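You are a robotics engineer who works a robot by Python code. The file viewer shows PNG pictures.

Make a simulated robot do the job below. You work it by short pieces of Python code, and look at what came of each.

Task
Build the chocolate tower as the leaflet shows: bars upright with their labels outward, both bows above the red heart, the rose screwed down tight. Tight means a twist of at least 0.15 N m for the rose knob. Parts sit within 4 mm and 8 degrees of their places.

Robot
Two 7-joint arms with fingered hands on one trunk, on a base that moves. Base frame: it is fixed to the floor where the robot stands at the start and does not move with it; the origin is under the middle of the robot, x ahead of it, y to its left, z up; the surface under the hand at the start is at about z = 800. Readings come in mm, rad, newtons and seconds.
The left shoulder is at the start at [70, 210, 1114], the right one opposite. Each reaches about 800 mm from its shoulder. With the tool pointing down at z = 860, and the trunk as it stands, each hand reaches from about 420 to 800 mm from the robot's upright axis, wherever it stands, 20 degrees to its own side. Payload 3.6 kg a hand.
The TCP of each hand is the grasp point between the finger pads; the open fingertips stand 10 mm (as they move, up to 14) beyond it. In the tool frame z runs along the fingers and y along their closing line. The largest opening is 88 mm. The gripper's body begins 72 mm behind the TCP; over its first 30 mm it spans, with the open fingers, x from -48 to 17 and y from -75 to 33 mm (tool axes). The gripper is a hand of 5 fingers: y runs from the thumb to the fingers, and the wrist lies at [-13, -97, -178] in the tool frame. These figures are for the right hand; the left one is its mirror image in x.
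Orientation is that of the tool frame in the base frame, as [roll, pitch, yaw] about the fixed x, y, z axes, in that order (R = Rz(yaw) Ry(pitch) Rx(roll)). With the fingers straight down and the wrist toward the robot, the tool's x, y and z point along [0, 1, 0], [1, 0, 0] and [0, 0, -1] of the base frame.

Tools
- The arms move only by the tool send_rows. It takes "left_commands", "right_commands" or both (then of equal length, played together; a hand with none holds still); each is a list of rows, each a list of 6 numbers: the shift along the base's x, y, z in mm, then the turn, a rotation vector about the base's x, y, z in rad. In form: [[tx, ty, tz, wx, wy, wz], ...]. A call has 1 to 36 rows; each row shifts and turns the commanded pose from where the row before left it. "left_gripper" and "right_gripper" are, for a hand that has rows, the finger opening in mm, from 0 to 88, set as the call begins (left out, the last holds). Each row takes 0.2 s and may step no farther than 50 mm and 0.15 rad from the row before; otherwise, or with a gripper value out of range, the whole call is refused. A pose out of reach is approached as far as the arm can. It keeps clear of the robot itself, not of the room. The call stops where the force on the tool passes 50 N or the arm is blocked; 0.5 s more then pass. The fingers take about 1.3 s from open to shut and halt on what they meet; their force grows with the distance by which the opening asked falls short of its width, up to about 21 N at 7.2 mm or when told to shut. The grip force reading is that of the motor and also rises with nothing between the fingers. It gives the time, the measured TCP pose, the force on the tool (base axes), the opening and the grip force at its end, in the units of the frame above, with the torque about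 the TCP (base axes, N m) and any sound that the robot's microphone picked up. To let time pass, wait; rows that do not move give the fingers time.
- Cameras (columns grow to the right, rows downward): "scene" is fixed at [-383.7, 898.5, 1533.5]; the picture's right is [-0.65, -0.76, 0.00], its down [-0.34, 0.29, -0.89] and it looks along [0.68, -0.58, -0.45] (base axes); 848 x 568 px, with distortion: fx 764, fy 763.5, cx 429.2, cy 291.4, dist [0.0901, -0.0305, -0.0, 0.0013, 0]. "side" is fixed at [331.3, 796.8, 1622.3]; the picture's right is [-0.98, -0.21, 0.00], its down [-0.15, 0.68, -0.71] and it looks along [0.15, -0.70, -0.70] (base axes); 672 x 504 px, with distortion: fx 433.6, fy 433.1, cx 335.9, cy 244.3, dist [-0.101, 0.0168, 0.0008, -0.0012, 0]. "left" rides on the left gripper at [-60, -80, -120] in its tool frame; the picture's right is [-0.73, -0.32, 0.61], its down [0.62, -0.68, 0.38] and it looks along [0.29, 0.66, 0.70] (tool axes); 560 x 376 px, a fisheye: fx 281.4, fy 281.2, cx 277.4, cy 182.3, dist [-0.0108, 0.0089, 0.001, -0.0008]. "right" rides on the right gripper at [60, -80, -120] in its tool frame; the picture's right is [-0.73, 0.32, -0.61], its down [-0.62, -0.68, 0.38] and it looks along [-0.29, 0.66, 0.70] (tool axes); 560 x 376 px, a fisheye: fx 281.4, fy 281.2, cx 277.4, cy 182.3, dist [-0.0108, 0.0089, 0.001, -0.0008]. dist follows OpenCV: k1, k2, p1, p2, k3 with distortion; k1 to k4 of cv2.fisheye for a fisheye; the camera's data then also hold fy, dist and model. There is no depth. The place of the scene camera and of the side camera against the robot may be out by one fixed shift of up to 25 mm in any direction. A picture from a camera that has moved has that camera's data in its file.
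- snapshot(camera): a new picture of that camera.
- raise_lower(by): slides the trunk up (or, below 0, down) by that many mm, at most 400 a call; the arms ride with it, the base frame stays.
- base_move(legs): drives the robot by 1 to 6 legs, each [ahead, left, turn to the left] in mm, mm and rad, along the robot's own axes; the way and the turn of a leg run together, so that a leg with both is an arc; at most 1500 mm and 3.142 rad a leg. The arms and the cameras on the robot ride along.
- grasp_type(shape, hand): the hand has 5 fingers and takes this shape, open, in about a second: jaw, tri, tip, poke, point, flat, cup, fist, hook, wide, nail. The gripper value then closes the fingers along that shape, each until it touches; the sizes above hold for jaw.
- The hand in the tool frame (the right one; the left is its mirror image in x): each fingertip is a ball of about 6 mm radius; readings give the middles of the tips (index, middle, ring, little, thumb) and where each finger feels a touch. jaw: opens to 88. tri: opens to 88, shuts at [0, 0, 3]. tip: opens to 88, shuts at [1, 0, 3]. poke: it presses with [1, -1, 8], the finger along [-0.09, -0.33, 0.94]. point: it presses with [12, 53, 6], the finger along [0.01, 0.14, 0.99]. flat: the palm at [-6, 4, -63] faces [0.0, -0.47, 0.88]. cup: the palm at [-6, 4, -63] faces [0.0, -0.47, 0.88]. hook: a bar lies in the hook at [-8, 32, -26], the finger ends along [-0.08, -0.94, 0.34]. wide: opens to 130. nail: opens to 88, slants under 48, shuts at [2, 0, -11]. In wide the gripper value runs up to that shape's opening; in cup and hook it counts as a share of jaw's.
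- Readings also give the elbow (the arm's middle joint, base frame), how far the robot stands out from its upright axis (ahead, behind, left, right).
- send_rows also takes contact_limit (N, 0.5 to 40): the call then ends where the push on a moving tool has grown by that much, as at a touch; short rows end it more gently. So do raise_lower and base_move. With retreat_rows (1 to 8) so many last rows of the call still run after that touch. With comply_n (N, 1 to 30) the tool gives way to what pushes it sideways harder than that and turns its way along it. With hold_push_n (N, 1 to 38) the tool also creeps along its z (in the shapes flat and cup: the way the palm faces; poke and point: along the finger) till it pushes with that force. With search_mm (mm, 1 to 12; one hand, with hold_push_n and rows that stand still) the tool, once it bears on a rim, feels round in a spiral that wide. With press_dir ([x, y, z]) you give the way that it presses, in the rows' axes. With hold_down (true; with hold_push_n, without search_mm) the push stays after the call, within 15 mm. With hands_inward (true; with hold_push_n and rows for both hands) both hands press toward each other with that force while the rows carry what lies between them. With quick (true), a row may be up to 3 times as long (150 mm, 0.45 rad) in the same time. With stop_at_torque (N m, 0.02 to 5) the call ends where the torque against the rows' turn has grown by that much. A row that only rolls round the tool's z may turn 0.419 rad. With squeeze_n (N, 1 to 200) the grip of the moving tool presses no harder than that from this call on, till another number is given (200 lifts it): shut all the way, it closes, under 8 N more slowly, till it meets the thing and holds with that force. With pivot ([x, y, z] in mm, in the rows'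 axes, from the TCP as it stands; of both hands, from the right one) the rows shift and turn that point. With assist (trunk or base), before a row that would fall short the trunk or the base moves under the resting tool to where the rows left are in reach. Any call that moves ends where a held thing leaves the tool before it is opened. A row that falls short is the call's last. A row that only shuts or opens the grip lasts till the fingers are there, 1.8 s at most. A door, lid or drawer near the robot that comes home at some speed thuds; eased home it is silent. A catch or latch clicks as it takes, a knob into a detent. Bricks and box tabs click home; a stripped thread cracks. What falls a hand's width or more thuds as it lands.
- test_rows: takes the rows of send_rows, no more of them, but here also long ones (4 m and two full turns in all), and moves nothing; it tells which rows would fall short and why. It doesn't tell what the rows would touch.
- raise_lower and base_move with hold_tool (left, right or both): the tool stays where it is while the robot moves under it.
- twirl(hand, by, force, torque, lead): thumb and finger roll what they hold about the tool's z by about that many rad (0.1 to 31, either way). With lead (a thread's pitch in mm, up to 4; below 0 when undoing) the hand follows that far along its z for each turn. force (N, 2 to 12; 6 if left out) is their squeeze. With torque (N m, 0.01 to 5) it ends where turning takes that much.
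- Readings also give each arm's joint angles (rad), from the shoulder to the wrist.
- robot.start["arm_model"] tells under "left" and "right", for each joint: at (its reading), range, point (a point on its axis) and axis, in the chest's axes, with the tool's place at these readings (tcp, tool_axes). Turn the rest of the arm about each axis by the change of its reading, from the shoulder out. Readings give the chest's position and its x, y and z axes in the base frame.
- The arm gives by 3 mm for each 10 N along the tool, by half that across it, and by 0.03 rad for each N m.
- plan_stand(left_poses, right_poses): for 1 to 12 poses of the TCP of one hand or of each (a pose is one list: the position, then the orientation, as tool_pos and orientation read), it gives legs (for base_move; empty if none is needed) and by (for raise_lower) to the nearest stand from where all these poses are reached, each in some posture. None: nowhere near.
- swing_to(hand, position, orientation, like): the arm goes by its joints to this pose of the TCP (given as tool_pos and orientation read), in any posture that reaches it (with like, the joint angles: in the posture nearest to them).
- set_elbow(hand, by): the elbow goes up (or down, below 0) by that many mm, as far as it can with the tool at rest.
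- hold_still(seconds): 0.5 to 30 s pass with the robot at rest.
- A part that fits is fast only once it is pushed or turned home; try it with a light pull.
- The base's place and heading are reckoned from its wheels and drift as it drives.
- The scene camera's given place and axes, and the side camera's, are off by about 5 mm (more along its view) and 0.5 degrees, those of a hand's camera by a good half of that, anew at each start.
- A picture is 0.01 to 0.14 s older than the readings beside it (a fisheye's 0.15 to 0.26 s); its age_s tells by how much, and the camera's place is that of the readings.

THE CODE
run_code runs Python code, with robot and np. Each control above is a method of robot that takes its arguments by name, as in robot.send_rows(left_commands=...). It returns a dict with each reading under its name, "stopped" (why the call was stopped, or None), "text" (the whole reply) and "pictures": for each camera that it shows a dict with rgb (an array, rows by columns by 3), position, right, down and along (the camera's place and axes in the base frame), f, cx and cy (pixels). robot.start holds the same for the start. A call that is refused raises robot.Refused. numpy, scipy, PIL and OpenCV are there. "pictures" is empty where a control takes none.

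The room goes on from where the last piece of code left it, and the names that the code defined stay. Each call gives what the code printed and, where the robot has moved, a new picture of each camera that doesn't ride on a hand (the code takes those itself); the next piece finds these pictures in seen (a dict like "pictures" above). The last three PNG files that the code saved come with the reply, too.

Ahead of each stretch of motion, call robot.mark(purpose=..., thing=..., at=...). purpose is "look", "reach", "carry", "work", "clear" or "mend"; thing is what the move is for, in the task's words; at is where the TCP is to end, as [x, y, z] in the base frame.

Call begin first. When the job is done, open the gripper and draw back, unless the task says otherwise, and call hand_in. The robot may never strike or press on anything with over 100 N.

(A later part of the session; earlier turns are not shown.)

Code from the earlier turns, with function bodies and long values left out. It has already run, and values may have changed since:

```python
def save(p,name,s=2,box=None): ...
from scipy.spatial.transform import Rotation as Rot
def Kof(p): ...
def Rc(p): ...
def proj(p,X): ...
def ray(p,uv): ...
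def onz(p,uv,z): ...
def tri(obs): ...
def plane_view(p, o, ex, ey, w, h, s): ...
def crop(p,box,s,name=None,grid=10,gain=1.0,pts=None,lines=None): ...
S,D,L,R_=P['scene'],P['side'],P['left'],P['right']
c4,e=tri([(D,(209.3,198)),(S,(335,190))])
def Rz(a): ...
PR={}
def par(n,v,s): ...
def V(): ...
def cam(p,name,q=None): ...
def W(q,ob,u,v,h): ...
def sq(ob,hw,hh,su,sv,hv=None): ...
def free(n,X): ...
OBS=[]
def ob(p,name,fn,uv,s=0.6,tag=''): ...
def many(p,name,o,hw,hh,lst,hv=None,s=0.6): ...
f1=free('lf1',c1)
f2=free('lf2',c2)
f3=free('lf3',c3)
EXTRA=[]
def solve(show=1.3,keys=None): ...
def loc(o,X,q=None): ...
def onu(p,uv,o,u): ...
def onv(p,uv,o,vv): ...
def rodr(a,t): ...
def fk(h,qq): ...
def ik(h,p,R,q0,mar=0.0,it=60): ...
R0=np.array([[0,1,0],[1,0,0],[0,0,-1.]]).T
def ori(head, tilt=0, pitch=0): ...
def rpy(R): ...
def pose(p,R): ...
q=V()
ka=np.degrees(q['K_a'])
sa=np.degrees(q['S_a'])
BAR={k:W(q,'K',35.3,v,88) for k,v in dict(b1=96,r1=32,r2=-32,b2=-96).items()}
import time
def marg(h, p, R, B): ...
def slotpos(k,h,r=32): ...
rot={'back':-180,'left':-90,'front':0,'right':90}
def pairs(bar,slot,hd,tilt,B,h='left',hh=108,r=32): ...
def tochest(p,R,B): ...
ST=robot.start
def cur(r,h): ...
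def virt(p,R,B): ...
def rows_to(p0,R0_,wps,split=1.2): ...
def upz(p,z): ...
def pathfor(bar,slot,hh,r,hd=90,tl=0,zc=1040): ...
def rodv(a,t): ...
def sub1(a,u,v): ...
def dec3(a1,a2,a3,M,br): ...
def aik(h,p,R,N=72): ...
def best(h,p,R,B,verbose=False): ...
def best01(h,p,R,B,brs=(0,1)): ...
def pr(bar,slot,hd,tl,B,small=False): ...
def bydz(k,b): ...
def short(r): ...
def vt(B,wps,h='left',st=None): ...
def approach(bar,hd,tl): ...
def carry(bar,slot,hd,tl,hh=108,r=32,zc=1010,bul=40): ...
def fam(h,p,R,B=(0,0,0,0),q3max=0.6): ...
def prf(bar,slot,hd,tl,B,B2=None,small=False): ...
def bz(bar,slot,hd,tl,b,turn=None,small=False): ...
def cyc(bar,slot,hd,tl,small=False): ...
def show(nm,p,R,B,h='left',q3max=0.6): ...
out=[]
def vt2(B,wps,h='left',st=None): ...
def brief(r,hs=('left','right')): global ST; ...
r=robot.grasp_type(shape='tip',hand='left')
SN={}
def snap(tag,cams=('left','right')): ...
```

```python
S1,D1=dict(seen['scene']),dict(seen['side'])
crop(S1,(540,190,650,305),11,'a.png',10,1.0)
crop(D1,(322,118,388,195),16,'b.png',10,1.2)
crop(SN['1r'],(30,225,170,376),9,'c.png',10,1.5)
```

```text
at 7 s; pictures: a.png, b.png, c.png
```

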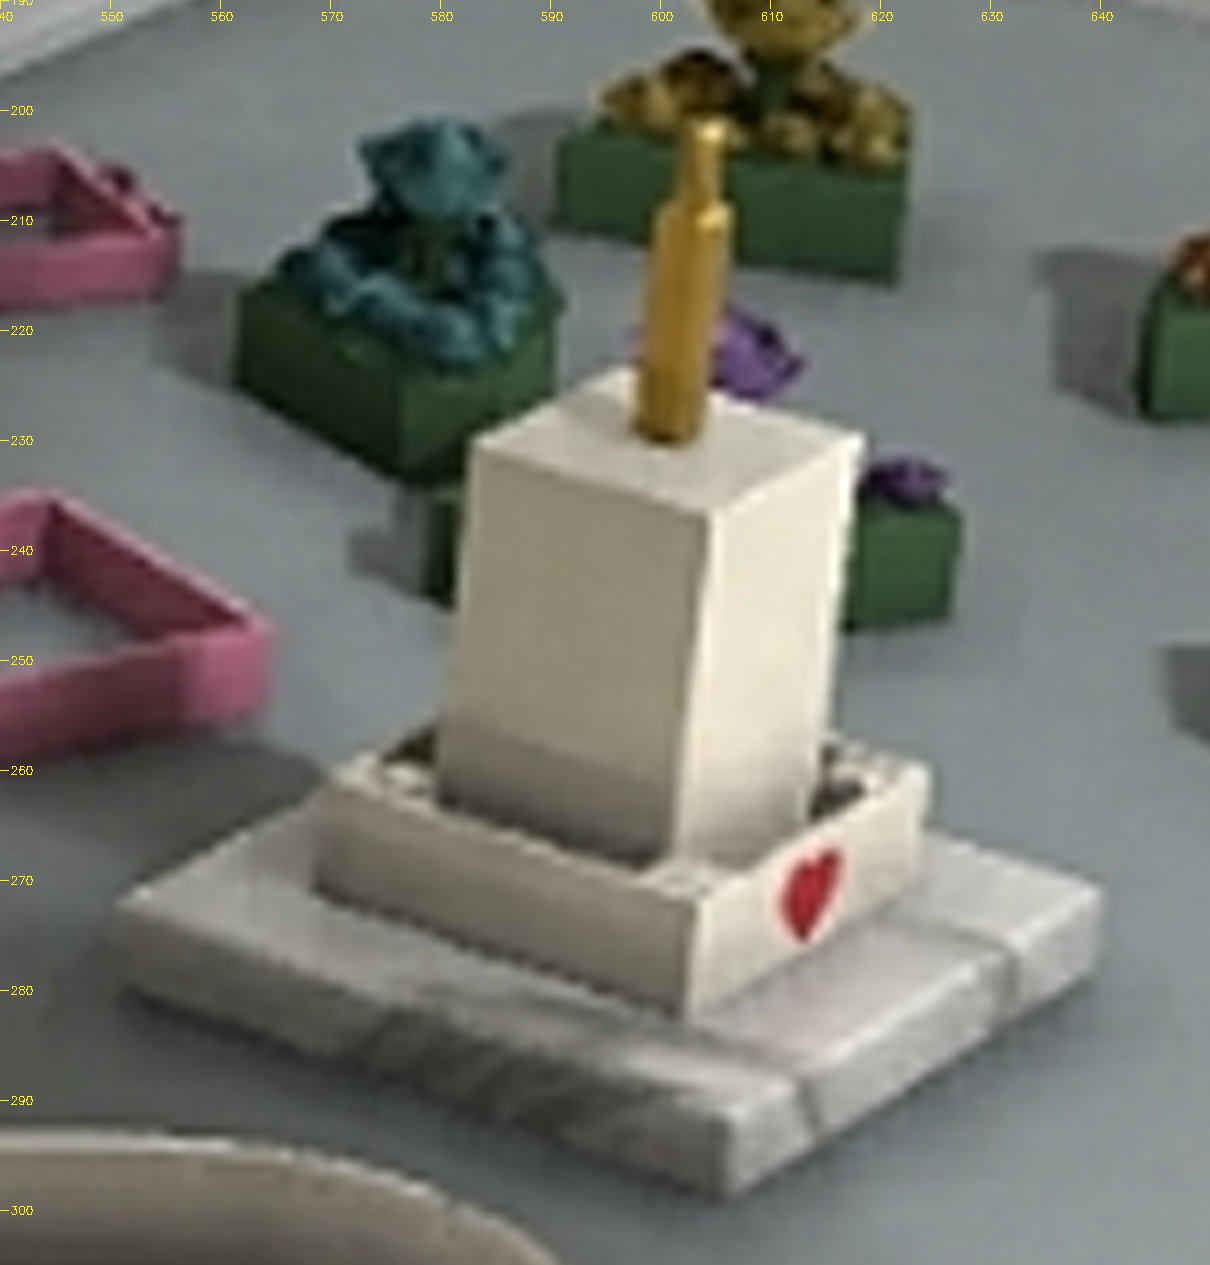

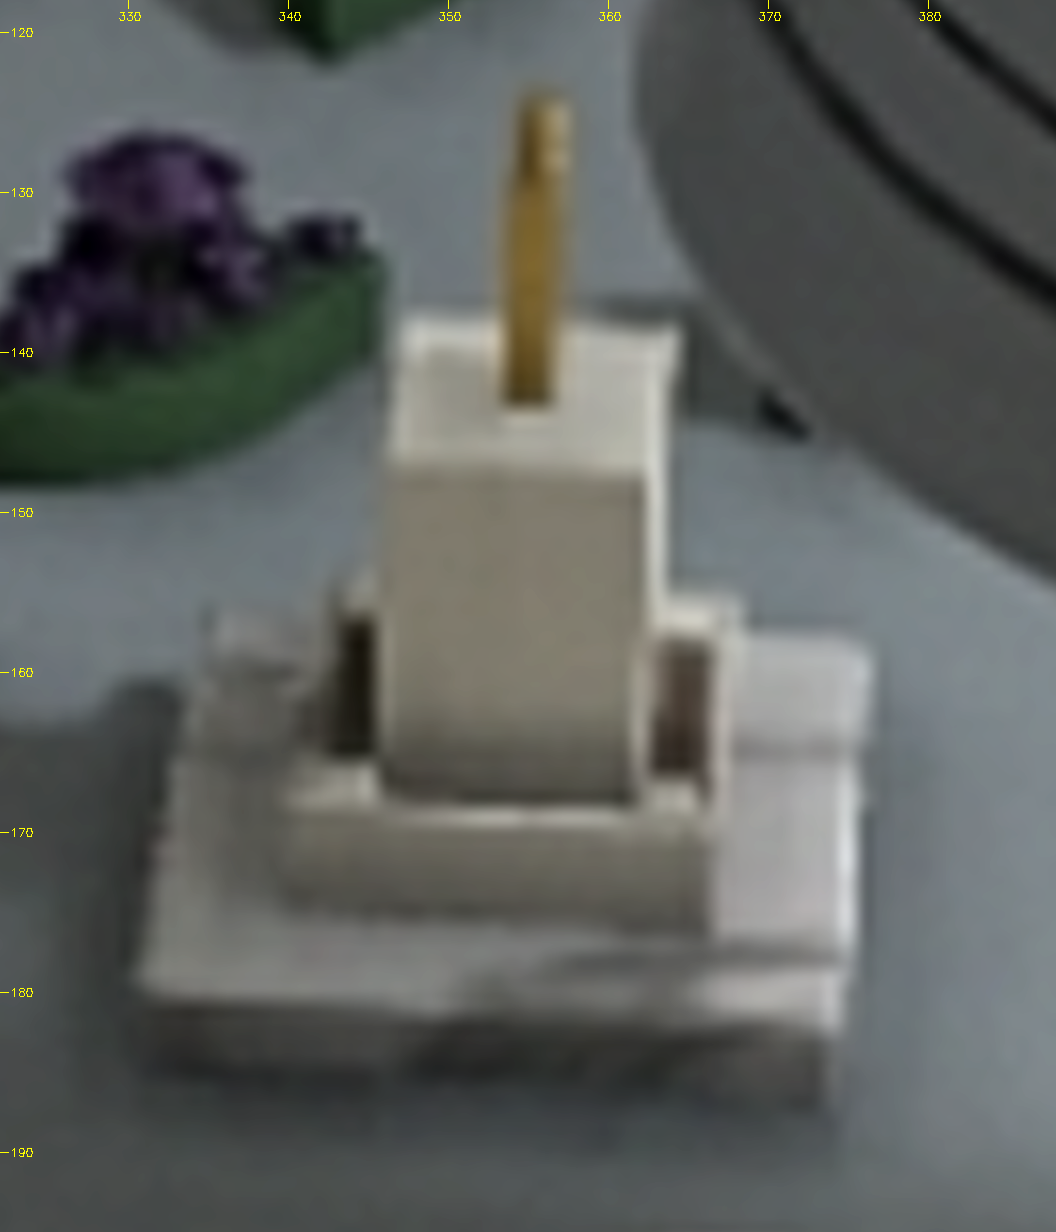

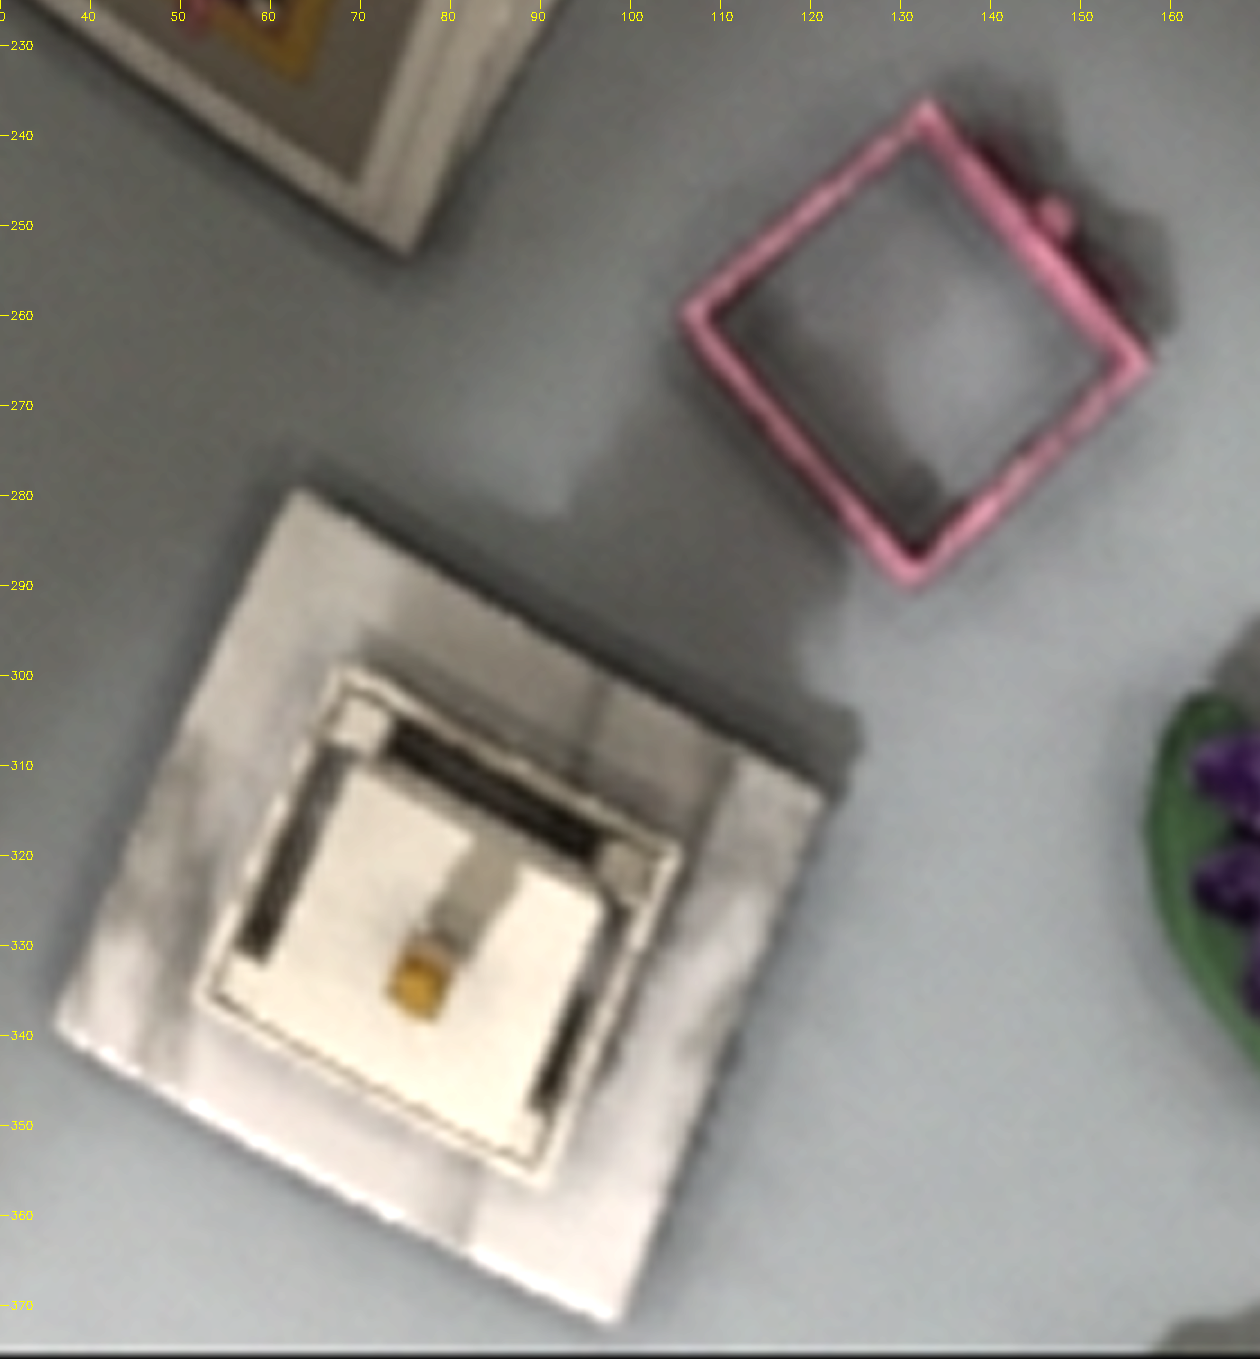

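```python
EP=1
def newepoch(e,sp=5,sa_=0.005,init=(0,0,0)):
    par(f'e{e}x',init[0],sp);par(f'e{e}y',init[1],sp);par(f'e{e}a',init[2],sa_)
newepoch(0)
EC={0:np.array([0,0,0.]),1:np.array([139,-199,0.])}
def e2w(e,q):
    if e==1: return np.eye(3),np.zeros(3)
    Rr=Rz(q[f'e{e}a']); c=EC[e]; return Rr,c-Rr@c+np.array([q[f'e{e}x'],q[f'e{e}y'],0])
def cam(p,name=None,q=None):
    name=name or p['name']; q=q or V(); o=dict(p); R=Rc(p)
    dp=np.array([q[f'{name}_p{i}'] for i in range(3)]); dr=np.array([q[f'{name}_r{i}'] for i in range(3)])
    pos=p['position']+dp@R
    R2=Rot.from_rotvec(dr).as_matrix()@R
    if name in('scene','side'): pos=pos+np.array([q[f'shift{i}'] for i in range(3)])
    else:
        k=p.get('key')
        if k and f'{k}_p0' in q:
            pos=pos+np.array([q[f'{k}_p{i}'] for i in range(3)]); R2=Rot.from_rotvec([q[f'{k}_r{i}'] for i in range(3)]).as_matrix()@R2
        Rr,t=e2w(p.get('ep',0),q); pos=Rr@pos+t; R2=R2@Rr.T
    o['position']=pos;o['right'],o['down'],o['along']=R2
    return o
def reg(p,key,ep=None):
    p['key']=key
    if ep is not None:p['ep']=ep
    if f'{key}_p0' not in PR:
        for i in range(3): par(f'{key}_p{i}',0,0.7);par(f'{key}_r{i}',0,0.0012)
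def snap(tag,cams=('left','right')):
    for c in cams:
        p=dict(robot.snapshot(camera=c)['pictures'][c]);p['name']=c;p['ep']=EP
        p['st']={k:v for k,v in ST.items() if k not in('pictures','text','arm_model')};SN[tag+(c[0] if c!='side' else 'd')]=p
L['name']='left';R_['name']='right';S['name']=S1['name']='scene';D['name']=D1['name']='side'
reg(L,'0l',0);reg(R_,'0r',0);reg(SN['1r'],'1r',1);reg(SN['1l'],'1l',1)
for n,v,s in [('A_x',700,99),('A_y',-400,99),('A_a',-.2,1),('A_w',41,9),('A_h',16,9),('B_x',850,99),('B_y',-590,99),('B_a',-.3,1),('B_w',31,9),('B_h',14,9)]: par(n,v,s)
OBS[:]=[o for o in OBS if not(o[5].startswith('scene S c ch') or (o[5].startswith('side S') and 'tip' not in o[5]))]
many(S1,'scene','S','pl','ph',[(1,1,550.6,272.3),(-1,1,606.4,290.9),(-1,-1,640.5,270.9)])
many(S1,'scene','S','pl',None,[(1,1,550.5,279.5),(-1,1,606.2,298.9)])
many(S1,'scene','S','w','wh',[(1,1,569.3,260.7),(-1,1,603.6,272.3),(-1,-1,624.5,259.5)])
many(S1,'scene','S','w','ph',[(1,1,568.4,270.7),(-1,1,602.9,282.9)])
many(S1,'scene','S','c','ch',[(1,1,582.7,230.3),(-1,1,604.7,236.8),(-1,-1,618.6,229.5),(1,-1,596.5,223.5)])
many(D1,'side','S','pl','ph',[(1,1,330.4,180.2),(-1,1,374.5,182.7),(-1,-1,376.7,158.3),(1,-1,335.4,155.8)])
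many(D1,'side','S','pl',None,[(-1,1,373.8,187.3)])
many(D1,'side','S','w','wh',[(1,1,339.8,168.3),(-1,1,367.1,169.6),(-1,-1,368.4,155.3)])
many(D1,'side','S','c','ch',[(1,1,346.1,147.1),(-1,1,362.8,147.8),(-1,-1,364.7,138.3),(1,-1,347.2,137.6)])
p=SN['1r']
many(p,'right','S','pl','ph',[(1,1,63,278.8),(1,-1,122.2,313.6),(-1,-1,98.7,373),(-1,1,35.3,339.4)])
many(p,'right','S','w','wh',[(1,1,67.8,298.6),(1,-1,106.2,319.4),(-1,-1,90.6,357.6),(-1,1,51.3,335.9)])
many(p,'right','S','c','ch',[(1,1,67.8,310),(1,-1,97.4,325.9)])
many(p,'right','S','c','tip',[(0,0,76.3,335)])
many(p,'right','A','w','h',[(1,1,133,235.6),(1,-1,158.7,265.2),(-1,-1,131.3,290.9),(-1,1,105.3,259.4)])
many(S,'scene','A','w','h',[(1,1,516,240.9),(1,-1,544.4,234.4),(-1,-1,565,246.9),(-1,1,535,253.5)])
many(S,'scene','A','w',None,[(-1,1,534.8,260.6)])
many(S,'scene','B','w','h',[(1,1,524.6,205.9),(1,-1,545.3,202.9),(-1,1,533.8,213.5)])
many(S,'scene','B','w',None,[(-1,1,533.8,219)])
many(p,'right','B','w','h',[(1,1,578/2.5-.3,590/2.5-.3),(1,-1,610/2.5-.3,638/2.5-.3),(-1,-1,565/2.5-.3,675/2.5-.3),(-1,1,530/2.5-.3,625/2.5-.3)],s=1)
f4=free('lf4',c4)
def px(u,v): return (u/2.5-.3,v/2.5-.3)
ob(p,'right',f1,px(320,348),1,'1r lf1');ob(p,'right',f2,(75.5,253.3),1,'1r lf2')
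p=SN['1l']
ob(p,'left',f1,px(1250,124),1,'1l lf1');ob(p,'left',f2,px(1379,437),1,'1l lf2');ob(p,'left',f3,px(1038,798),1,'1l lf3');ob(p,'left',f4,px(794,606),1,'1l lf4');ob(D,'side',f4,(209.3,198),1,'d lf4')
many(p,'left','T','c','ch',[(0,0,*px(706,836))],s=1);many(p,'left','T','pl','t',[(-1,-1,*px(786,850)),(-1,1,*px(722,886))],s=1)
def rep(pre,sd=None):
    print({k:(round(float(v),4 if k.endswith('a') or '_r' in k else 1),)+((round(float(sd[k]),4 if sd[k]<.1 else 1),) if sd and k in sd else ()) for k,v in V().items() if k.startswith(pre)})
t=time.time();sd=solve();print(time.time()-t)
rep(('S_','K_','T_','A_','B_','zt','e0','shift','left_','right_'),sd)
```

```text
resid right S pl ph -1 1 [2.4 0.7]
  resid right S w wh -1 -1 [-0.7  1.6]
  resid lf1 [-1.4 -0.2]
  resid right S c ch 1 1 [ 1.5 -0.2]
  resid right B w h -1 1 [ 0.6 -1.6]
36.931862592697144
{'left_p0': (-1.8, 2.6), 'left_r0': (-0.0017, 0.004), 'left_p1': (-0.3, 2.5), 'left_r1': (0.0002, 0.0036), 'left_p2': (-0.5, 2.3), 'left_r2': (-0.0002, 0.0034), 'right_p0': (-1.0, 2.5), 'right_r0': (-0.0015, 0.0034), 'right_p1': (1.1, 2.5), 'right_r1': (-0.0002, 0.0033), 'right_p2': (1.2, 2.4), 'right_r2': (-0.0033, 0.0033), 'shift0': (-3.7, 6.4), 'shift1': (-11.9, 6.9), 'shift2': (5.3, 5.3), 'zt': (801.8, 3.4), 'T_x': (702.8, 3.5), 'T_y': (394.2, 4.0), 'T_a': (0.034, 0.0067), 'T_pl': (43.4, 0.4), 'T_t': (2.8, 0.7), 'T_w': (31.3, 0.4), 'T_wh': (15.6, 1.0), 'T_c': (18.3, 0.3), 'T_ch': (52.7, 0.9), 'K_x': (451.2, 3.4), 'K_y': (400.7, 4.0), 'K_a': (0.1181, 0.0045), 'K_hu': (55.2, 0.5), 'K_hv': (129.9, 0.8), 'K_h': (19.9, 1.1), 'S_x': (519.9, 2.8), 'S_y': (-388.0, 3.1), 'S_a': (0.1136, 0.0047), 'S_pl': (69.9, 0.5), 'S_ph': (17.9, 1.0), 'S_w': (42.3, 0.4), 'S_wh': (44.8, 1.1), 'S_c': (27.0, 0.3), 'S_ch': (116.2, 1.1), 'S_sh':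 (162.9, 1.8), 'S_tip': (179.2, 1.6), 'e0x': (0.0, 1.6), 'e0y': (-3.2, 2.1), 'e0a': (0.0003, 0.0024), 'A_x': (702.7, 3.0), 'A_y': (-411.4, 3.2), 'A_a': (-0.2432, 0.0094), 'A_w': (42.3, 0.5), 'A_h': (17.5, 1.2), 'B_x': (865.8, 3.7), 'B_y': (-594.5, 4.1), 'B_a': (-0.4002, 0.0194), 'B_w': (31.5, 0.8), 'B_h': (15.4, 1.7)}
at 7 s; pictures: none, as the robot has not moved
```

```python
class Rec(dict):
    def __init__(s,d): super().__init__(d); s.used=set()
    def __getitem__(s,k): s.used.add(k); return dict.__getitem__(s,k)
def solve(show=1.5,keys=None,iters=8,only=None):
    q=V(); groups={}
    for o in OBS:
        if only is None or only(o): groups.setdefault(id(o[0]),[]).append(o)
    fs=[]
    for g in groups.values():
        uv=np.array([o[3] for o in g]);s=np.array([o[4] for o in g])[:,None]
        fs.append((lambda q,g=g,uv=uv,s=s:((proj(cam(g[0][0],g[0][1],q),np.array([o[2](q) for o in g]))-uv)/s).ravel(),True))
    fs+=[(f,getattr(f,'robust',False)) for f in EXTRA]
    deps=[]
    for f,_ in fs: r=Rec(q);f(r);deps.append(r.used)
    ks=[k for k in (keys or PR) if any(k in d for d in deps)]; ix={k:i for i,k in enumerate(ks)}
    sig=np.array([PR[k][2] for k in ks]);mu=np.array([PR[k][1] for k in ks]);Js=None
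    for it in range(iters):
        x=np.array([q[k] for k in ks]);H=np.diag(1/sig**2);g=(x-mu)/sig**2
        newJ=it in(0,2,5); 
        if newJ: Js=[]
        for n,((f,rob),d) in enumerate(zip(fs,deps)):
            dk=[k for k in d if k in ix]
            if not dk:
                if newJ: Js.append(None)
                continue
            r0=np.atleast_1d(f(q))
            if newJ:
                J=np.zeros((len(r0),len(dk)))
                for j,k in enumerate(dk):
                    h=min(PR[k][2],1)*1e-3;v=q[k];q[k]=v+h;J[:,j]=(np.atleast_1d(f(q))-r0)/h;q[k]=v
                Js.append((dk,J))
            dk,J=Js[n]; w=1/np.sqrt(1+(r0/2)**2) if rob and it>0 else np.ones(len(r0))
            ii=[ix[k] for k in dk];H[np.ix_(ii,ii)]+=J.T@(w[:,None]*J);g[ii]+=J.T@(w*r0)
        dx=-np.linalg.solve(H,g)
        for k,v in zip(ks,x+dx): q[k]=float(v)
    for k in ks: PR[k][0]=q[k]
    global COV; COV=(ix,np.linalg.inv(H))
    sd=dict(zip(ks,np.sqrt(np.diag(COV[1]))))
    for g in groups.values():
        c=cam(g[0][0],g[0][1],q)
        for p,n,fn,uv,s,t in g:
            e=proj(c,fn(q))-uv
            if np.abs(e).max()>show*max(1,s/0.8): print('  resid',p.get('key',''),t,e.round(1))
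    return sd
t=time.time();sd=solve();print(time.time()-t);rep(('S_x','S_y','K_x','K_y','zt'),sd)
def upd():
    global q,ka,sa,BAR
    q=V(); ka=np.degrees(q['K_a']); sa=np.degrees(q['S_a'])
    BAR={k:W(q,'K',35.3,v,87) for k,v in dict(b1=96,r1=32,r2=-32,b2=-96).items()}
    BAR.update({k:W(q,'K',-35,v,39) for k,v in dict(p1=96,g1=32,g2=-32,p2=-96).items()})
upd()
def tt(wps,h='left'):
    p0,Rs=cur(ST,h); return short(robot.test_rows(**{h+'_commands':rows_to(p0,Rs,wps)})).replace('hand would fall short: ','').replace('(1 is at the shoulder)','')[:100]
for tl in (-35,-45):
  for mid in [((600,220,1130),20,tl),((560,250,1050),30,tl),((620,260,1050),45,tl),((600,280,1150),60,tl/2)]:
    w=cyc('b2','left',90,tl); w[0]=(np.array(mid[0],float),ori(mid[1],mid[2]))
    print(tl,mid,tt(w))
print(tt([(np.array([560,-560,1130.]),ori(15)),(np.array([499,-580,975.]),ori(30))],'right'))
```

```text
resid 0r right S pl ph -1 1 [2.4 0.7]
0.7567062377929688
{'zt': (801.7, 3.3), 'K_x': (451.2, 3.3), 'K_y': (400.8, 3.9), 'S_x': (519.9, 2.8), 'S_y': (-388.0, 3.0)}
-35 ((600, 220, 1130), 20, -35) left row 2, 3, 4 (row 2: joint 7 at its end ; short by 23.0 mm and 0.14 rad; another posture of the 
-35 ((560, 250, 1050), 30, -35) left row 2, 3, 4 (row 2: joint 3, 7 at its end ; short by 16.0 mm and 0.14 rad; another posture of t
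-35 ((620, 260, 1050), 45, -35) left row 2, 3, 4 (row 2: joint 3, 7 at its end ; short by 24.0 mm and 0.14 rad; another posture of t
-35 ((600, 280, 1150), 60, -17.5) left row 2, 3, 4 (row 2: joint 7 at its end ; short by 22.0 mm and 0.07 rad; another posture of the 
-45 ((600, 220, 1130), 20, -45) left row 2, 3, 4, 5 (row 2: joint 3, 7 at its end ; short by 52.0 mm and 0.314 rad; another posture 
-45 ((560, 250, 1050), 30, -45) left row 2, 3, 4, 5, 7, 8, 9 (row 2: joint 5 at its end ; short by 25.0 mm and 0.244 rad; another po
-45 ((620, 260, 1050), 45, -45) left row 2, 3, 4, 5 (row 2: joint 3, 7 at its end ; short by 69.0 mm and 0.401 rad; another posture 
-45 ((600, 280, 1150), 60, -22.5) left row 2, 3, 4, 5 (row 2: joint 7 at its end ; short by 49.0 mm and 0.175 rad; another posture of 
every row is in reach
at 7 s; pictures: scene, side
```

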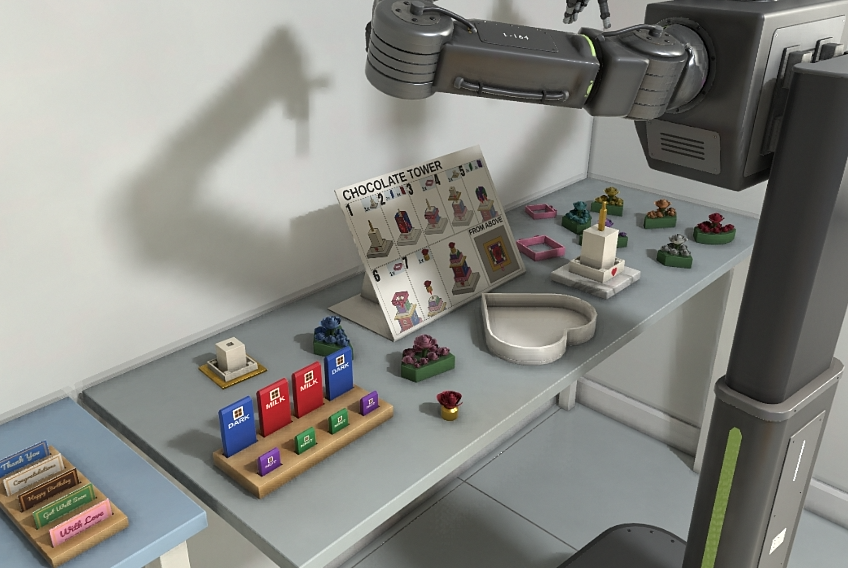

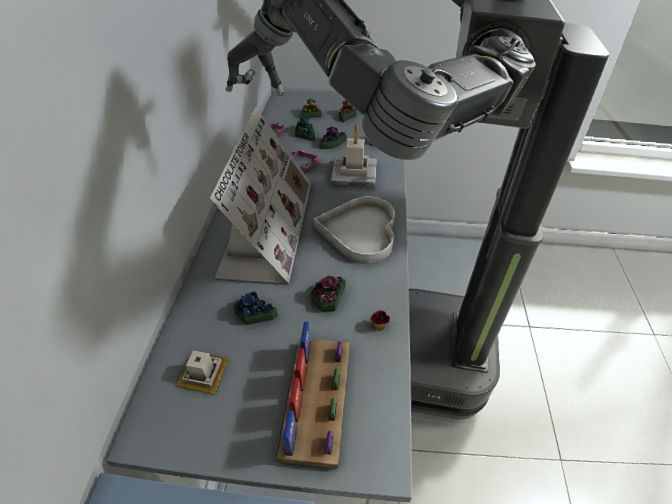

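```python
for tl in (-25,-20,-15,-5):
    w=cyc('b2','left',90,tl); w[0]=(np.array([600,240,1130.]),ori(35,tl/2))
    print(tl,tt(w))
B0=(136,-199,0,224)
for tl in (-35,-25,-15):
    show(f'b2 {tl}',BAR['b2'],ori(ka+90,tl),B0);show(f'left',slotpos('left',108),ori(sa,tl),B0)
r=aik('left',*tochest(BAR['b2'],ori(ka+90,-25),B0),N=24)
for j in range(24): print(round(np.degrees(r[3][j])),r[0][0,j].round(2),r[1][0,j].min().round(2),r[2][j].round())
```

```text
-25 every row is in reach
-20 every row is in reach
-15 every row is in reach
-5 every row is in reach
b2 -35       | b0 m0.49 sw[-160  -40] [-0.3  0.1  0.5  1.8 -0.3 -0.9  1.6] | b1 m0.01 sw [-0.3  0.1  0.5  1.8  2.9  0.9 -1.5]
left         | b0 m0.43 sw[-180  175] [ 0.1  0.  -1.1  1.7 -0.3 -1.   1.5] | b1 m0.11 sw[-180  175] [-0.2 -0.2 -0.7  1.7  2.7  0.8 -2.1]
b2 -25       | b0 m0.31 sw[-165  -60] [-0.2  0.1  0.6  1.8 -0.3 -1.1  1.4] | b1 m0.03 sw[-165 -165] [-0.2  0.1  0.6  1.8  2.8  1.1 -1.7]
left         | b0 m0.29 sw[-180  175] [ 0.1 -0.1 -1.   1.7 -0.4 -1.1  1.3] | b1 m0.20 sw[-180  175] [-0.  -0.2 -0.9  1.7  2.7  1.1 -2. ]
b2 -15       | b0 m0.20 sw[-170  -50] [ 0.8  1.3 -1.7  1.8  0.4 -1.2  2.8] | b1 m0.22 sw[-170  -45] [ 1.3  1.3 -2.3  1.8 -2.6  1.1 -0.2]
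left         | b0 m0.16 sw[-180  175] [ 0.  -0.2 -0.9  1.6 -0.6 -1.2  1.1] | b1 m0.16 sw[-180  175] [ 0.  -0.2 -0.9  1.6  2.6  1.2 -2. ]
-180 [-0.09 -0.07  0.73  1.83 -0.35 -1.04  1.18] 0.33 [  63.  207. -308.]
-165 [-0.21  0.09  0.56  1.83 -0.31 -1.1   1.41] 0.31 [  30.  253. -303.]
-150 [-0.3   0.27  0.41  1.83 -0.25 -1.16  1.63] 0.25 [   6.  302. -287.]
-135 [-0.38  0.46  0.27  1.83 -0.18 -1.21  1.85] 0.2 [  -6.  353. -263.]
-120 [-0.42  0.66  0.13  1.83 -0.1  -1.24  2.08] 0.17 [  -5.  400. -231.]
-105 [-0.44  0.86 -0.02  1.83 -0.02 -1.25  2.3 ] 0.16 [   9.  442. -194.]
-90 [-0.39  1.06 -0.23  1.83  0.06 -1.25  2.52] 0.17 [  34.  474. -155.]
-75 [-0.2   1.24 -0.57  1.83  0.14 -1.23  2.75] 0.19 [  69.  496. -115.]
-60 [ 0.44  1.37 -1.36  1.83  0.22 -1.19  2.97] 0.03 [112. 505. -79.]
-45 [ 1.29  1.3  -2.36  1.83  0.28 -1.13 -3.09] -0.09 [159. 501. -47.]
-30 [ 1.6   1.13 -2.81  1.83  0.33 -1.07 -2.86] -0.25 [208. 483. -23.]
-15 [ 1.68  0.93 -3.05  1.83  0.37 -1.   -2.63] -0.49 [255. 455.  -7.]
0 [ 1.68  0.73  3.06  1.83  0.38 -0.92 -2.39] -0.5 [296. 416.  -2.]
15 [ 1.65  0.53  2.92  1.83  0.37 -0.84 -2.13] -0.35 [330. 370.  -7.]
30 [ 1.58  0.33  2.78  1.83  0.33 -0.76 -1.86] -0.21 [354. 321. -23.]
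45 [ 1.5   0.15  2.63  1.83  0.26 -0.7  -1.55] -0.07 [366. 270. -47.]
60 [ 1.38 -0.02  2.48  1.83  0.16 -0.66 -1.22] 0.09 [365. 223. -79.]
75 [ 1.24 -0.16  2.3   1.83  0.03 -0.64 -0.87] 0.24 [ 351.  181. -115.]
90 [ 1.08 -0.28  2.09  1.83 -0.1  -0.64 -0.52] 0.12 [ 326.  149. -155.]
105 [ 0.88 -0.36  1.86  1.83 -0.22 -0.68 -0.17] 0.04 [ 291.  127. -194.]
120 [ 0.67 -0.4   1.62  1.83 -0.31 -0.73  0.14] 0.0 [ 248.  118. -231.]
135 [ 0.45 -0.38  1.37  1.83 -0.36 -0.8   0.43] 0.02 [ 201.  122. -263.]
150 [ 0.24 -0.32  1.13  1.83 -0.38 -0.88  0.7 ] 0.08 [ 152.  139. -287.]
165 [ 0.06 -0.21  0.92  1.83 -0.38 -0.96  0.94] 0.19 [ 105.  168. -303.]
at 7 s; pictures: scene, side
```

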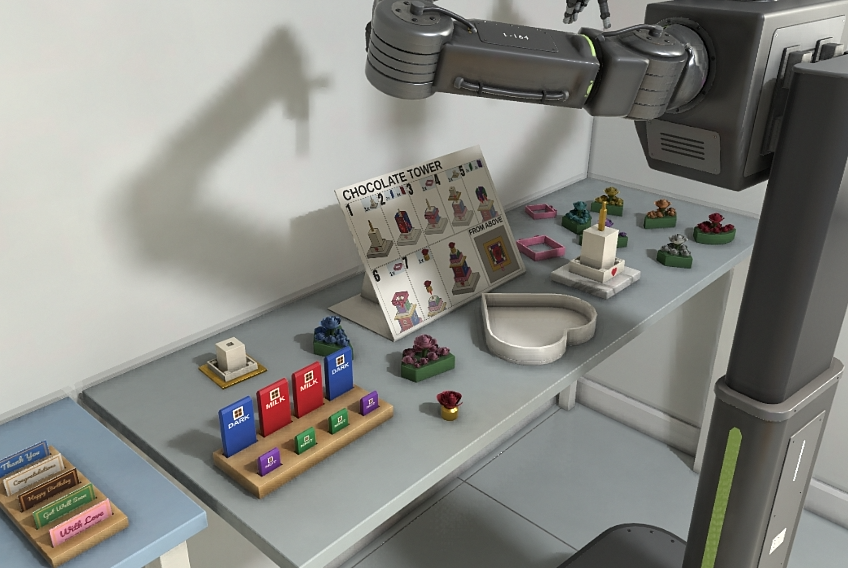

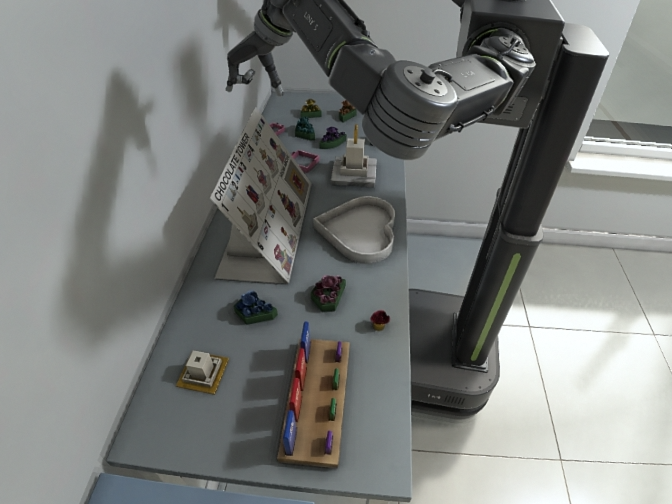

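```python
from scipy.interpolate import PchipInterpolator, CubicSpline
def hpt(R):
    y=R[:,1]; # heading,tilt,pitch from R
    a=Rot.from_matrix(R0.T@R).as_euler('ZYX'); return np.array([-np.degrees(a[0]),np.degrees(a[1]),np.degrees(a[2])])
assert np.allclose(hpt(ori(40,-20,5)),[40,-20,5])
CMD={}
def sync(h):
    p,R=cur(ST,h); a=hpt(R)
    if h in CMD: a[0]+=360*np.round((CMD[h][3]-a[0])/360)
    CMD[h]=np.r_[p,a]
def w2o(w):
    # world waypoint -> odometry frame of this stand
    w=np.array(list(w)+[0]*(6-len(w)),float); Rr,t=e2w(EP,V()); w[:3]=Rr.T@(w[:3]-t); w[3]-=np.degrees(np.arctan2(Rr[1,0],Rr[0,0])); return w
def o2w(w):
    w=np.array(w,float); Rr,t=e2w(EP,V()); w[:3]=Rr@w[:3]+t; w[3]+=np.degrees(np.arctan2(Rr[1,0],Rr[0,0])); return w
def wp(p,hd,tl=0,pt=0): return np.r_[np.asarray(p,float),hd,tl,pt]
def traj(h,wps,v=42,om=0.13,n=None,ease=True):
    Wp=np.array([CMD[h]]+[w2o(w) for w in wps])
    def cost(a,b): return max(np.linalg.norm(a[:3]-b[:3])/v,Rot.from_matrix(ori(*a[3:])@ori(*b[3:]).T).magnitude()/om,abs(np.radians(a[3]-b[3]))/om,1e-3)
    s=np.r_[0,np.cumsum([cost(a,b) for a,b in zip(Wp[:-1],Wp[1:])])]
    f=PchipInterpolator(s,Wp); ss=np.linspace(0,s[-1],200); X=f(ss)
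    c=np.r_[0,np.cumsum([max(cost(a,b),1e-3) if s[-1]>1 else 1 for a,b in zip(X[:-1],X[1:])])]
    tot=c[-1] if s[-1]>1 else s[-1]
    nn=n or int(np.ceil(tot+(2 if ease and tot>3 else 0)))
    sp=np.ones(nn)
    if ease and nn>4: sp[[0,-1]]=.35;sp[[1,-2]]=.7
    u=np.r_[0,np.cumsum(sp)]/sp.sum()*c[-1]
    X=f(np.interp(u,c,ss)); X[-1]=Wp[-1]
    rows=[[float(x) for x in (*(b[:3]-a[:3]),*Rot.from_matrix(ori(*b[3:])@ori(*a[3:]).T).as_rotvec())] for a,b in zip(X[:-1],X[1:])]
    return rows,X
def go(left=None,right=None,lg=None,rg=None,v=42,om=0.13,n=None,test=False,ease=True,**kw):
    W_={h:w for h,w in(('left',left),('right',right)) if w is not None}
    nn=n or max(len(traj(h,w,v,om,ease=ease)[0]) for h,w in W_.items())
    T={h:traj(h,w,v,om,nn,ease) for h,w in W_.items()}
    a={h+'_commands':T[h][0] for h in T}
    assert nn<=36,nn
    tr=robot.test_rows(**a)['text']
    ok='fall short' not in tr
    if test or not ok:
        print('test',nn,'rows:',[l[:260] for l in tr.split('\n') if 'fingertips' not in l]); 
        if not test: raise RuntimeError('short')
        return T
    if lg is not None:a['left_gripper']=lg
    if rg is not None:a['right_gripper']=rg
    r=robot.send_rows(**a,**kw); brief(r,tuple(T))
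    for h in T:
        if r['stopped'] or 'hold_push_n' in kw or 'comply_n' in kw: CMD[h]=T[h][1][-1]; sync(h)
        else:
            CMD[h]=T[h][1][-1]; p,R=cur(r,h)
            print('  err',h,(p-CMD[h][:3]).round(1),np.degrees(Rot.from_matrix(R@ori(*CMD[h][3:]).T).as_rotvec()).round(2),'tips',np.array(r[h+'_fingertips'])[[0,4]].tolist())
    return r
sync('left');sync('right')
robot.mark(purpose='reach',thing='the first blue bar',at=BAR['b2'].tolist())
r=go(left=[wp((600,240,1130),35,-10),wp(BAR['b2']+[0,0,60],ka+90,-20)],right=[wp((560,-570,1130),15),wp((495,-585,975),30)],lg=56)
snap('2')
save(SN['2l'],'a.png',2.5);save(SN['2r'],'b.png',2.5)
```

```text
stopped: None | t 11.9 base [139.1, -199.3, 0.001] chest [138.8, -199.3, 1337.2]
  left [496.7, 308.4, 949.3] [3.14, 0.35, -3.025] F [0.6, 0.1, -0.4] M [0.01, -0.02, -0.01] w 60.1 gf 0.0 q [1.328, 1.487, -2.135, 1.993, 0.435, -1.253, 2.84]
  right [492.0, -586.5, 976.4] [-3.141, 0.004, 2.092] F [0.2, -0.1, -0.6] M [0.02, 0.01, 0.03] w 87.9 gf 0.1 q [-0.192, 1.791, -0.679, 2.044, -1.922, 0.056, -3.023]
   > left joints allow a turn about the tool's z of: [1.745, -0.349]
   > right joints allow a turn about the tool's z of: [0.0, 0.0]
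  err left [-0.8 -1.2  0.6] [ 0.09 -0.04 -0.06] tips [[0.3, 34.0, 4.5], [0.0, -34.7, 3.1]]
  err right [-3.  -1.5  1.4] [-0.22 -0.08 -0.14] tips [[4.8, 49.4, 1.6], [-0.6, -50.3, 1.5]]
at 12 s; pictures: scene, side, a.png, b.png
```

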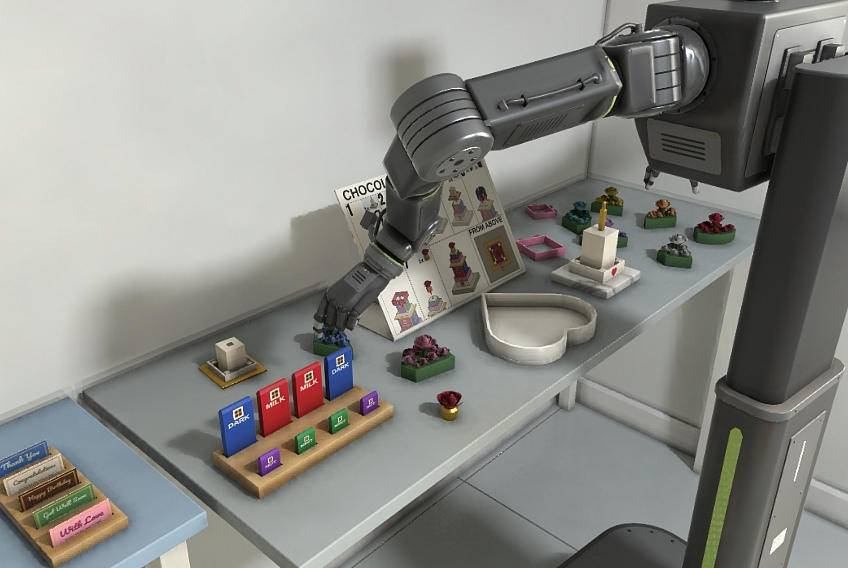

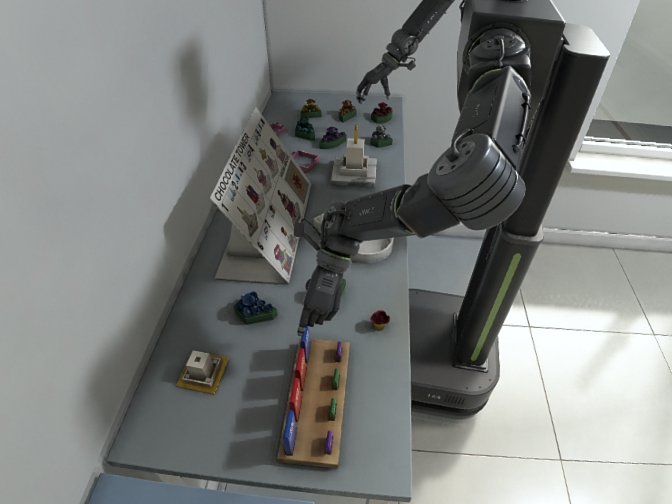

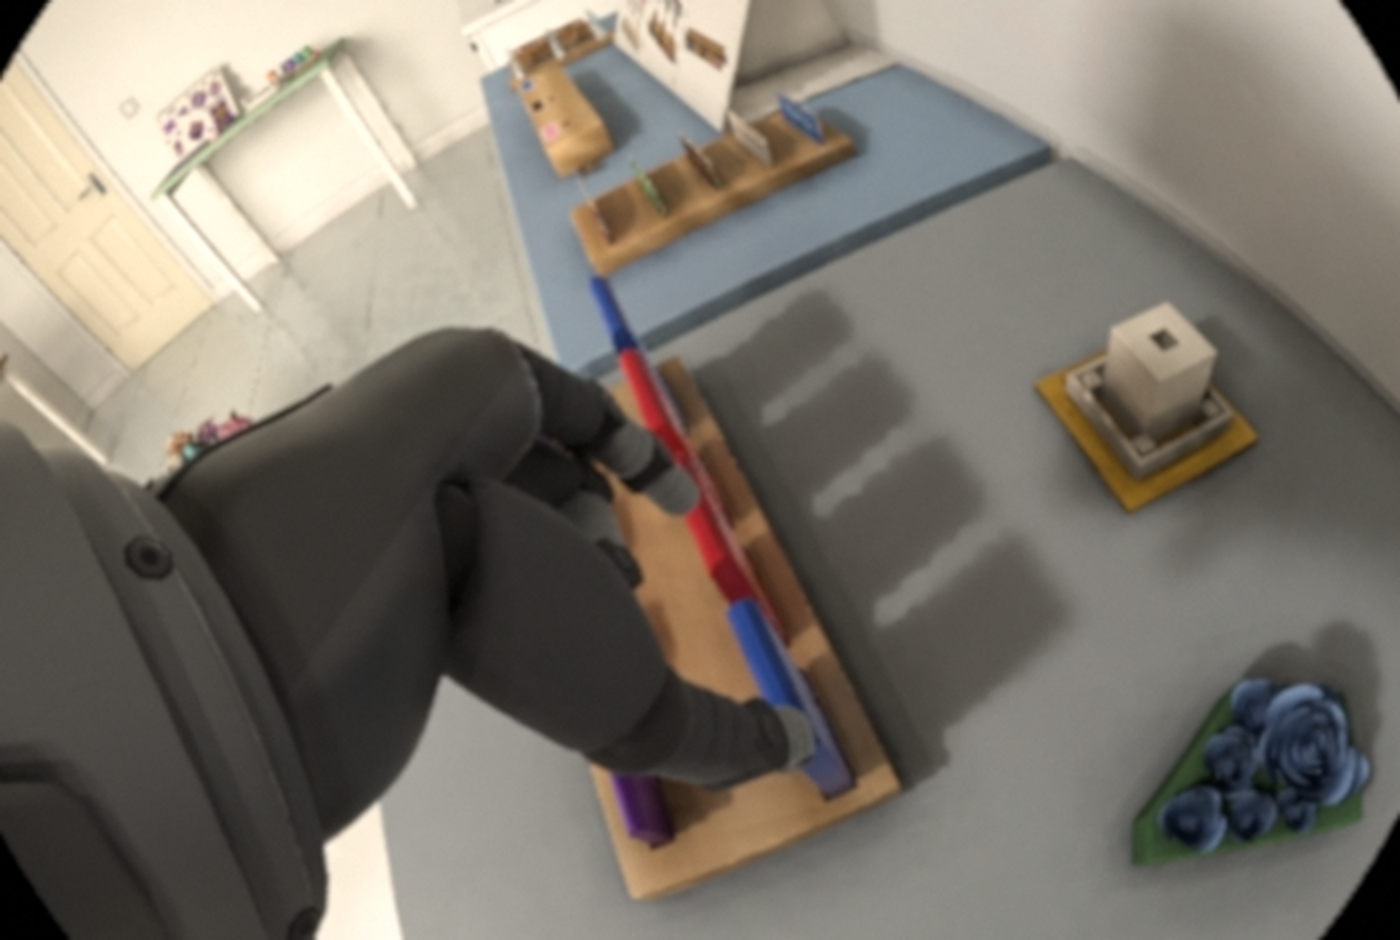

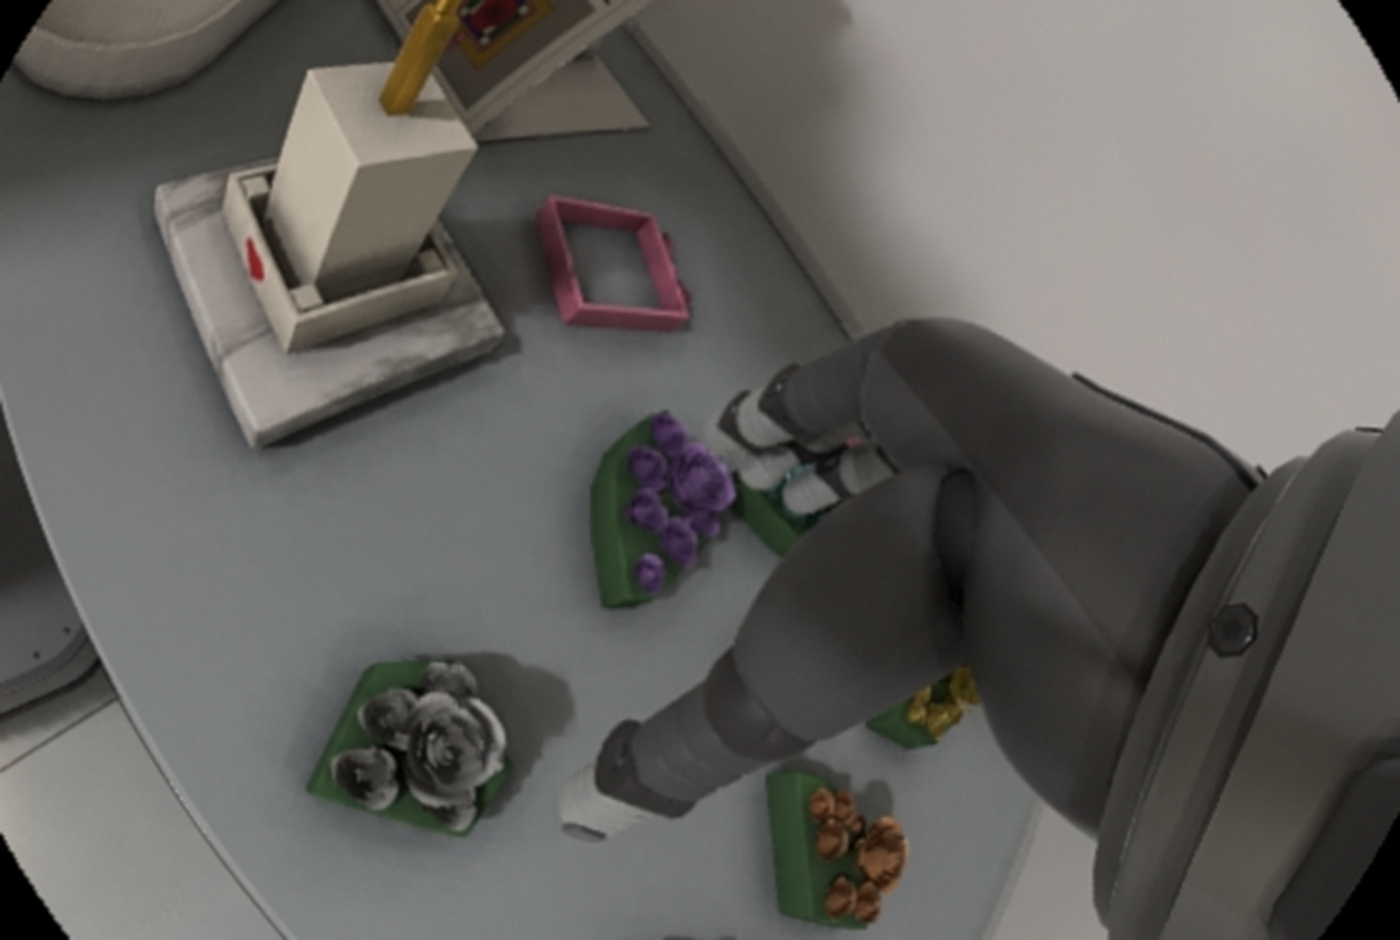

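```python
def boxl(o,cu,cv,hu,hv,z0,z1,q=None):
    q=q or V(); c=[(1,1),(1,-1),(-1,-1),(-1,1),(1,1)]
    Ls=[[W(q,o,cu+a*hu,cv+b*hv,z) for a,b in c] for z in (z0,z1)]
    return Ls+[[W(q,o,cu+a*hu,cv+b*hv,z) for z in(z0,z1)] for a,b in c[:4]]
def tipsw(p,h=None,idx=(0,4)):
    h=h or p['name'];P_,R=cur(p['st'],h);X=P_+np.array(p['st'][h+'_fingertips'])[list(idx)]@R.T
    k=p.get('key');q=V()
    if k and h==p['name']: X=X+np.array([q[f'{k}_p{i}'] for i in range(3)])
    Rr,t=e2w(p['ep'],q);return X@Rr.T+t
def ball(c,X,r=6):
    v=X-c['position'];v/=np.linalg.norm(v);a=np.cross(v,[0.3,0.2,1]);a/=np.linalg.norm(a);b=np.cross(v,a)
    return ([X+r*(np.cos(t)*a+np.sin(t)*b) for t in np.linspace(0,2*np.pi,17)],(255,255,0))
reg(SN['2l'],'2l');reg(SN['2r'],'2r')
c=cam(SN['2l'])
crop(c,(215,100,375,370),5,'a.png',10,1.3,lines=[ball(c,X) for X in tipsw(SN['2l'])]+boxl('K',0,0,55,130,20,20)[:1])
crop(c,(400,110,515,215),11,'b.png',10,1.3)
crop(SN['2r'],(55,0,285,185),6.5,'c.png',10,1.3)
```

```text
at 12 s; pictures: a.png, b.png, c.png
```

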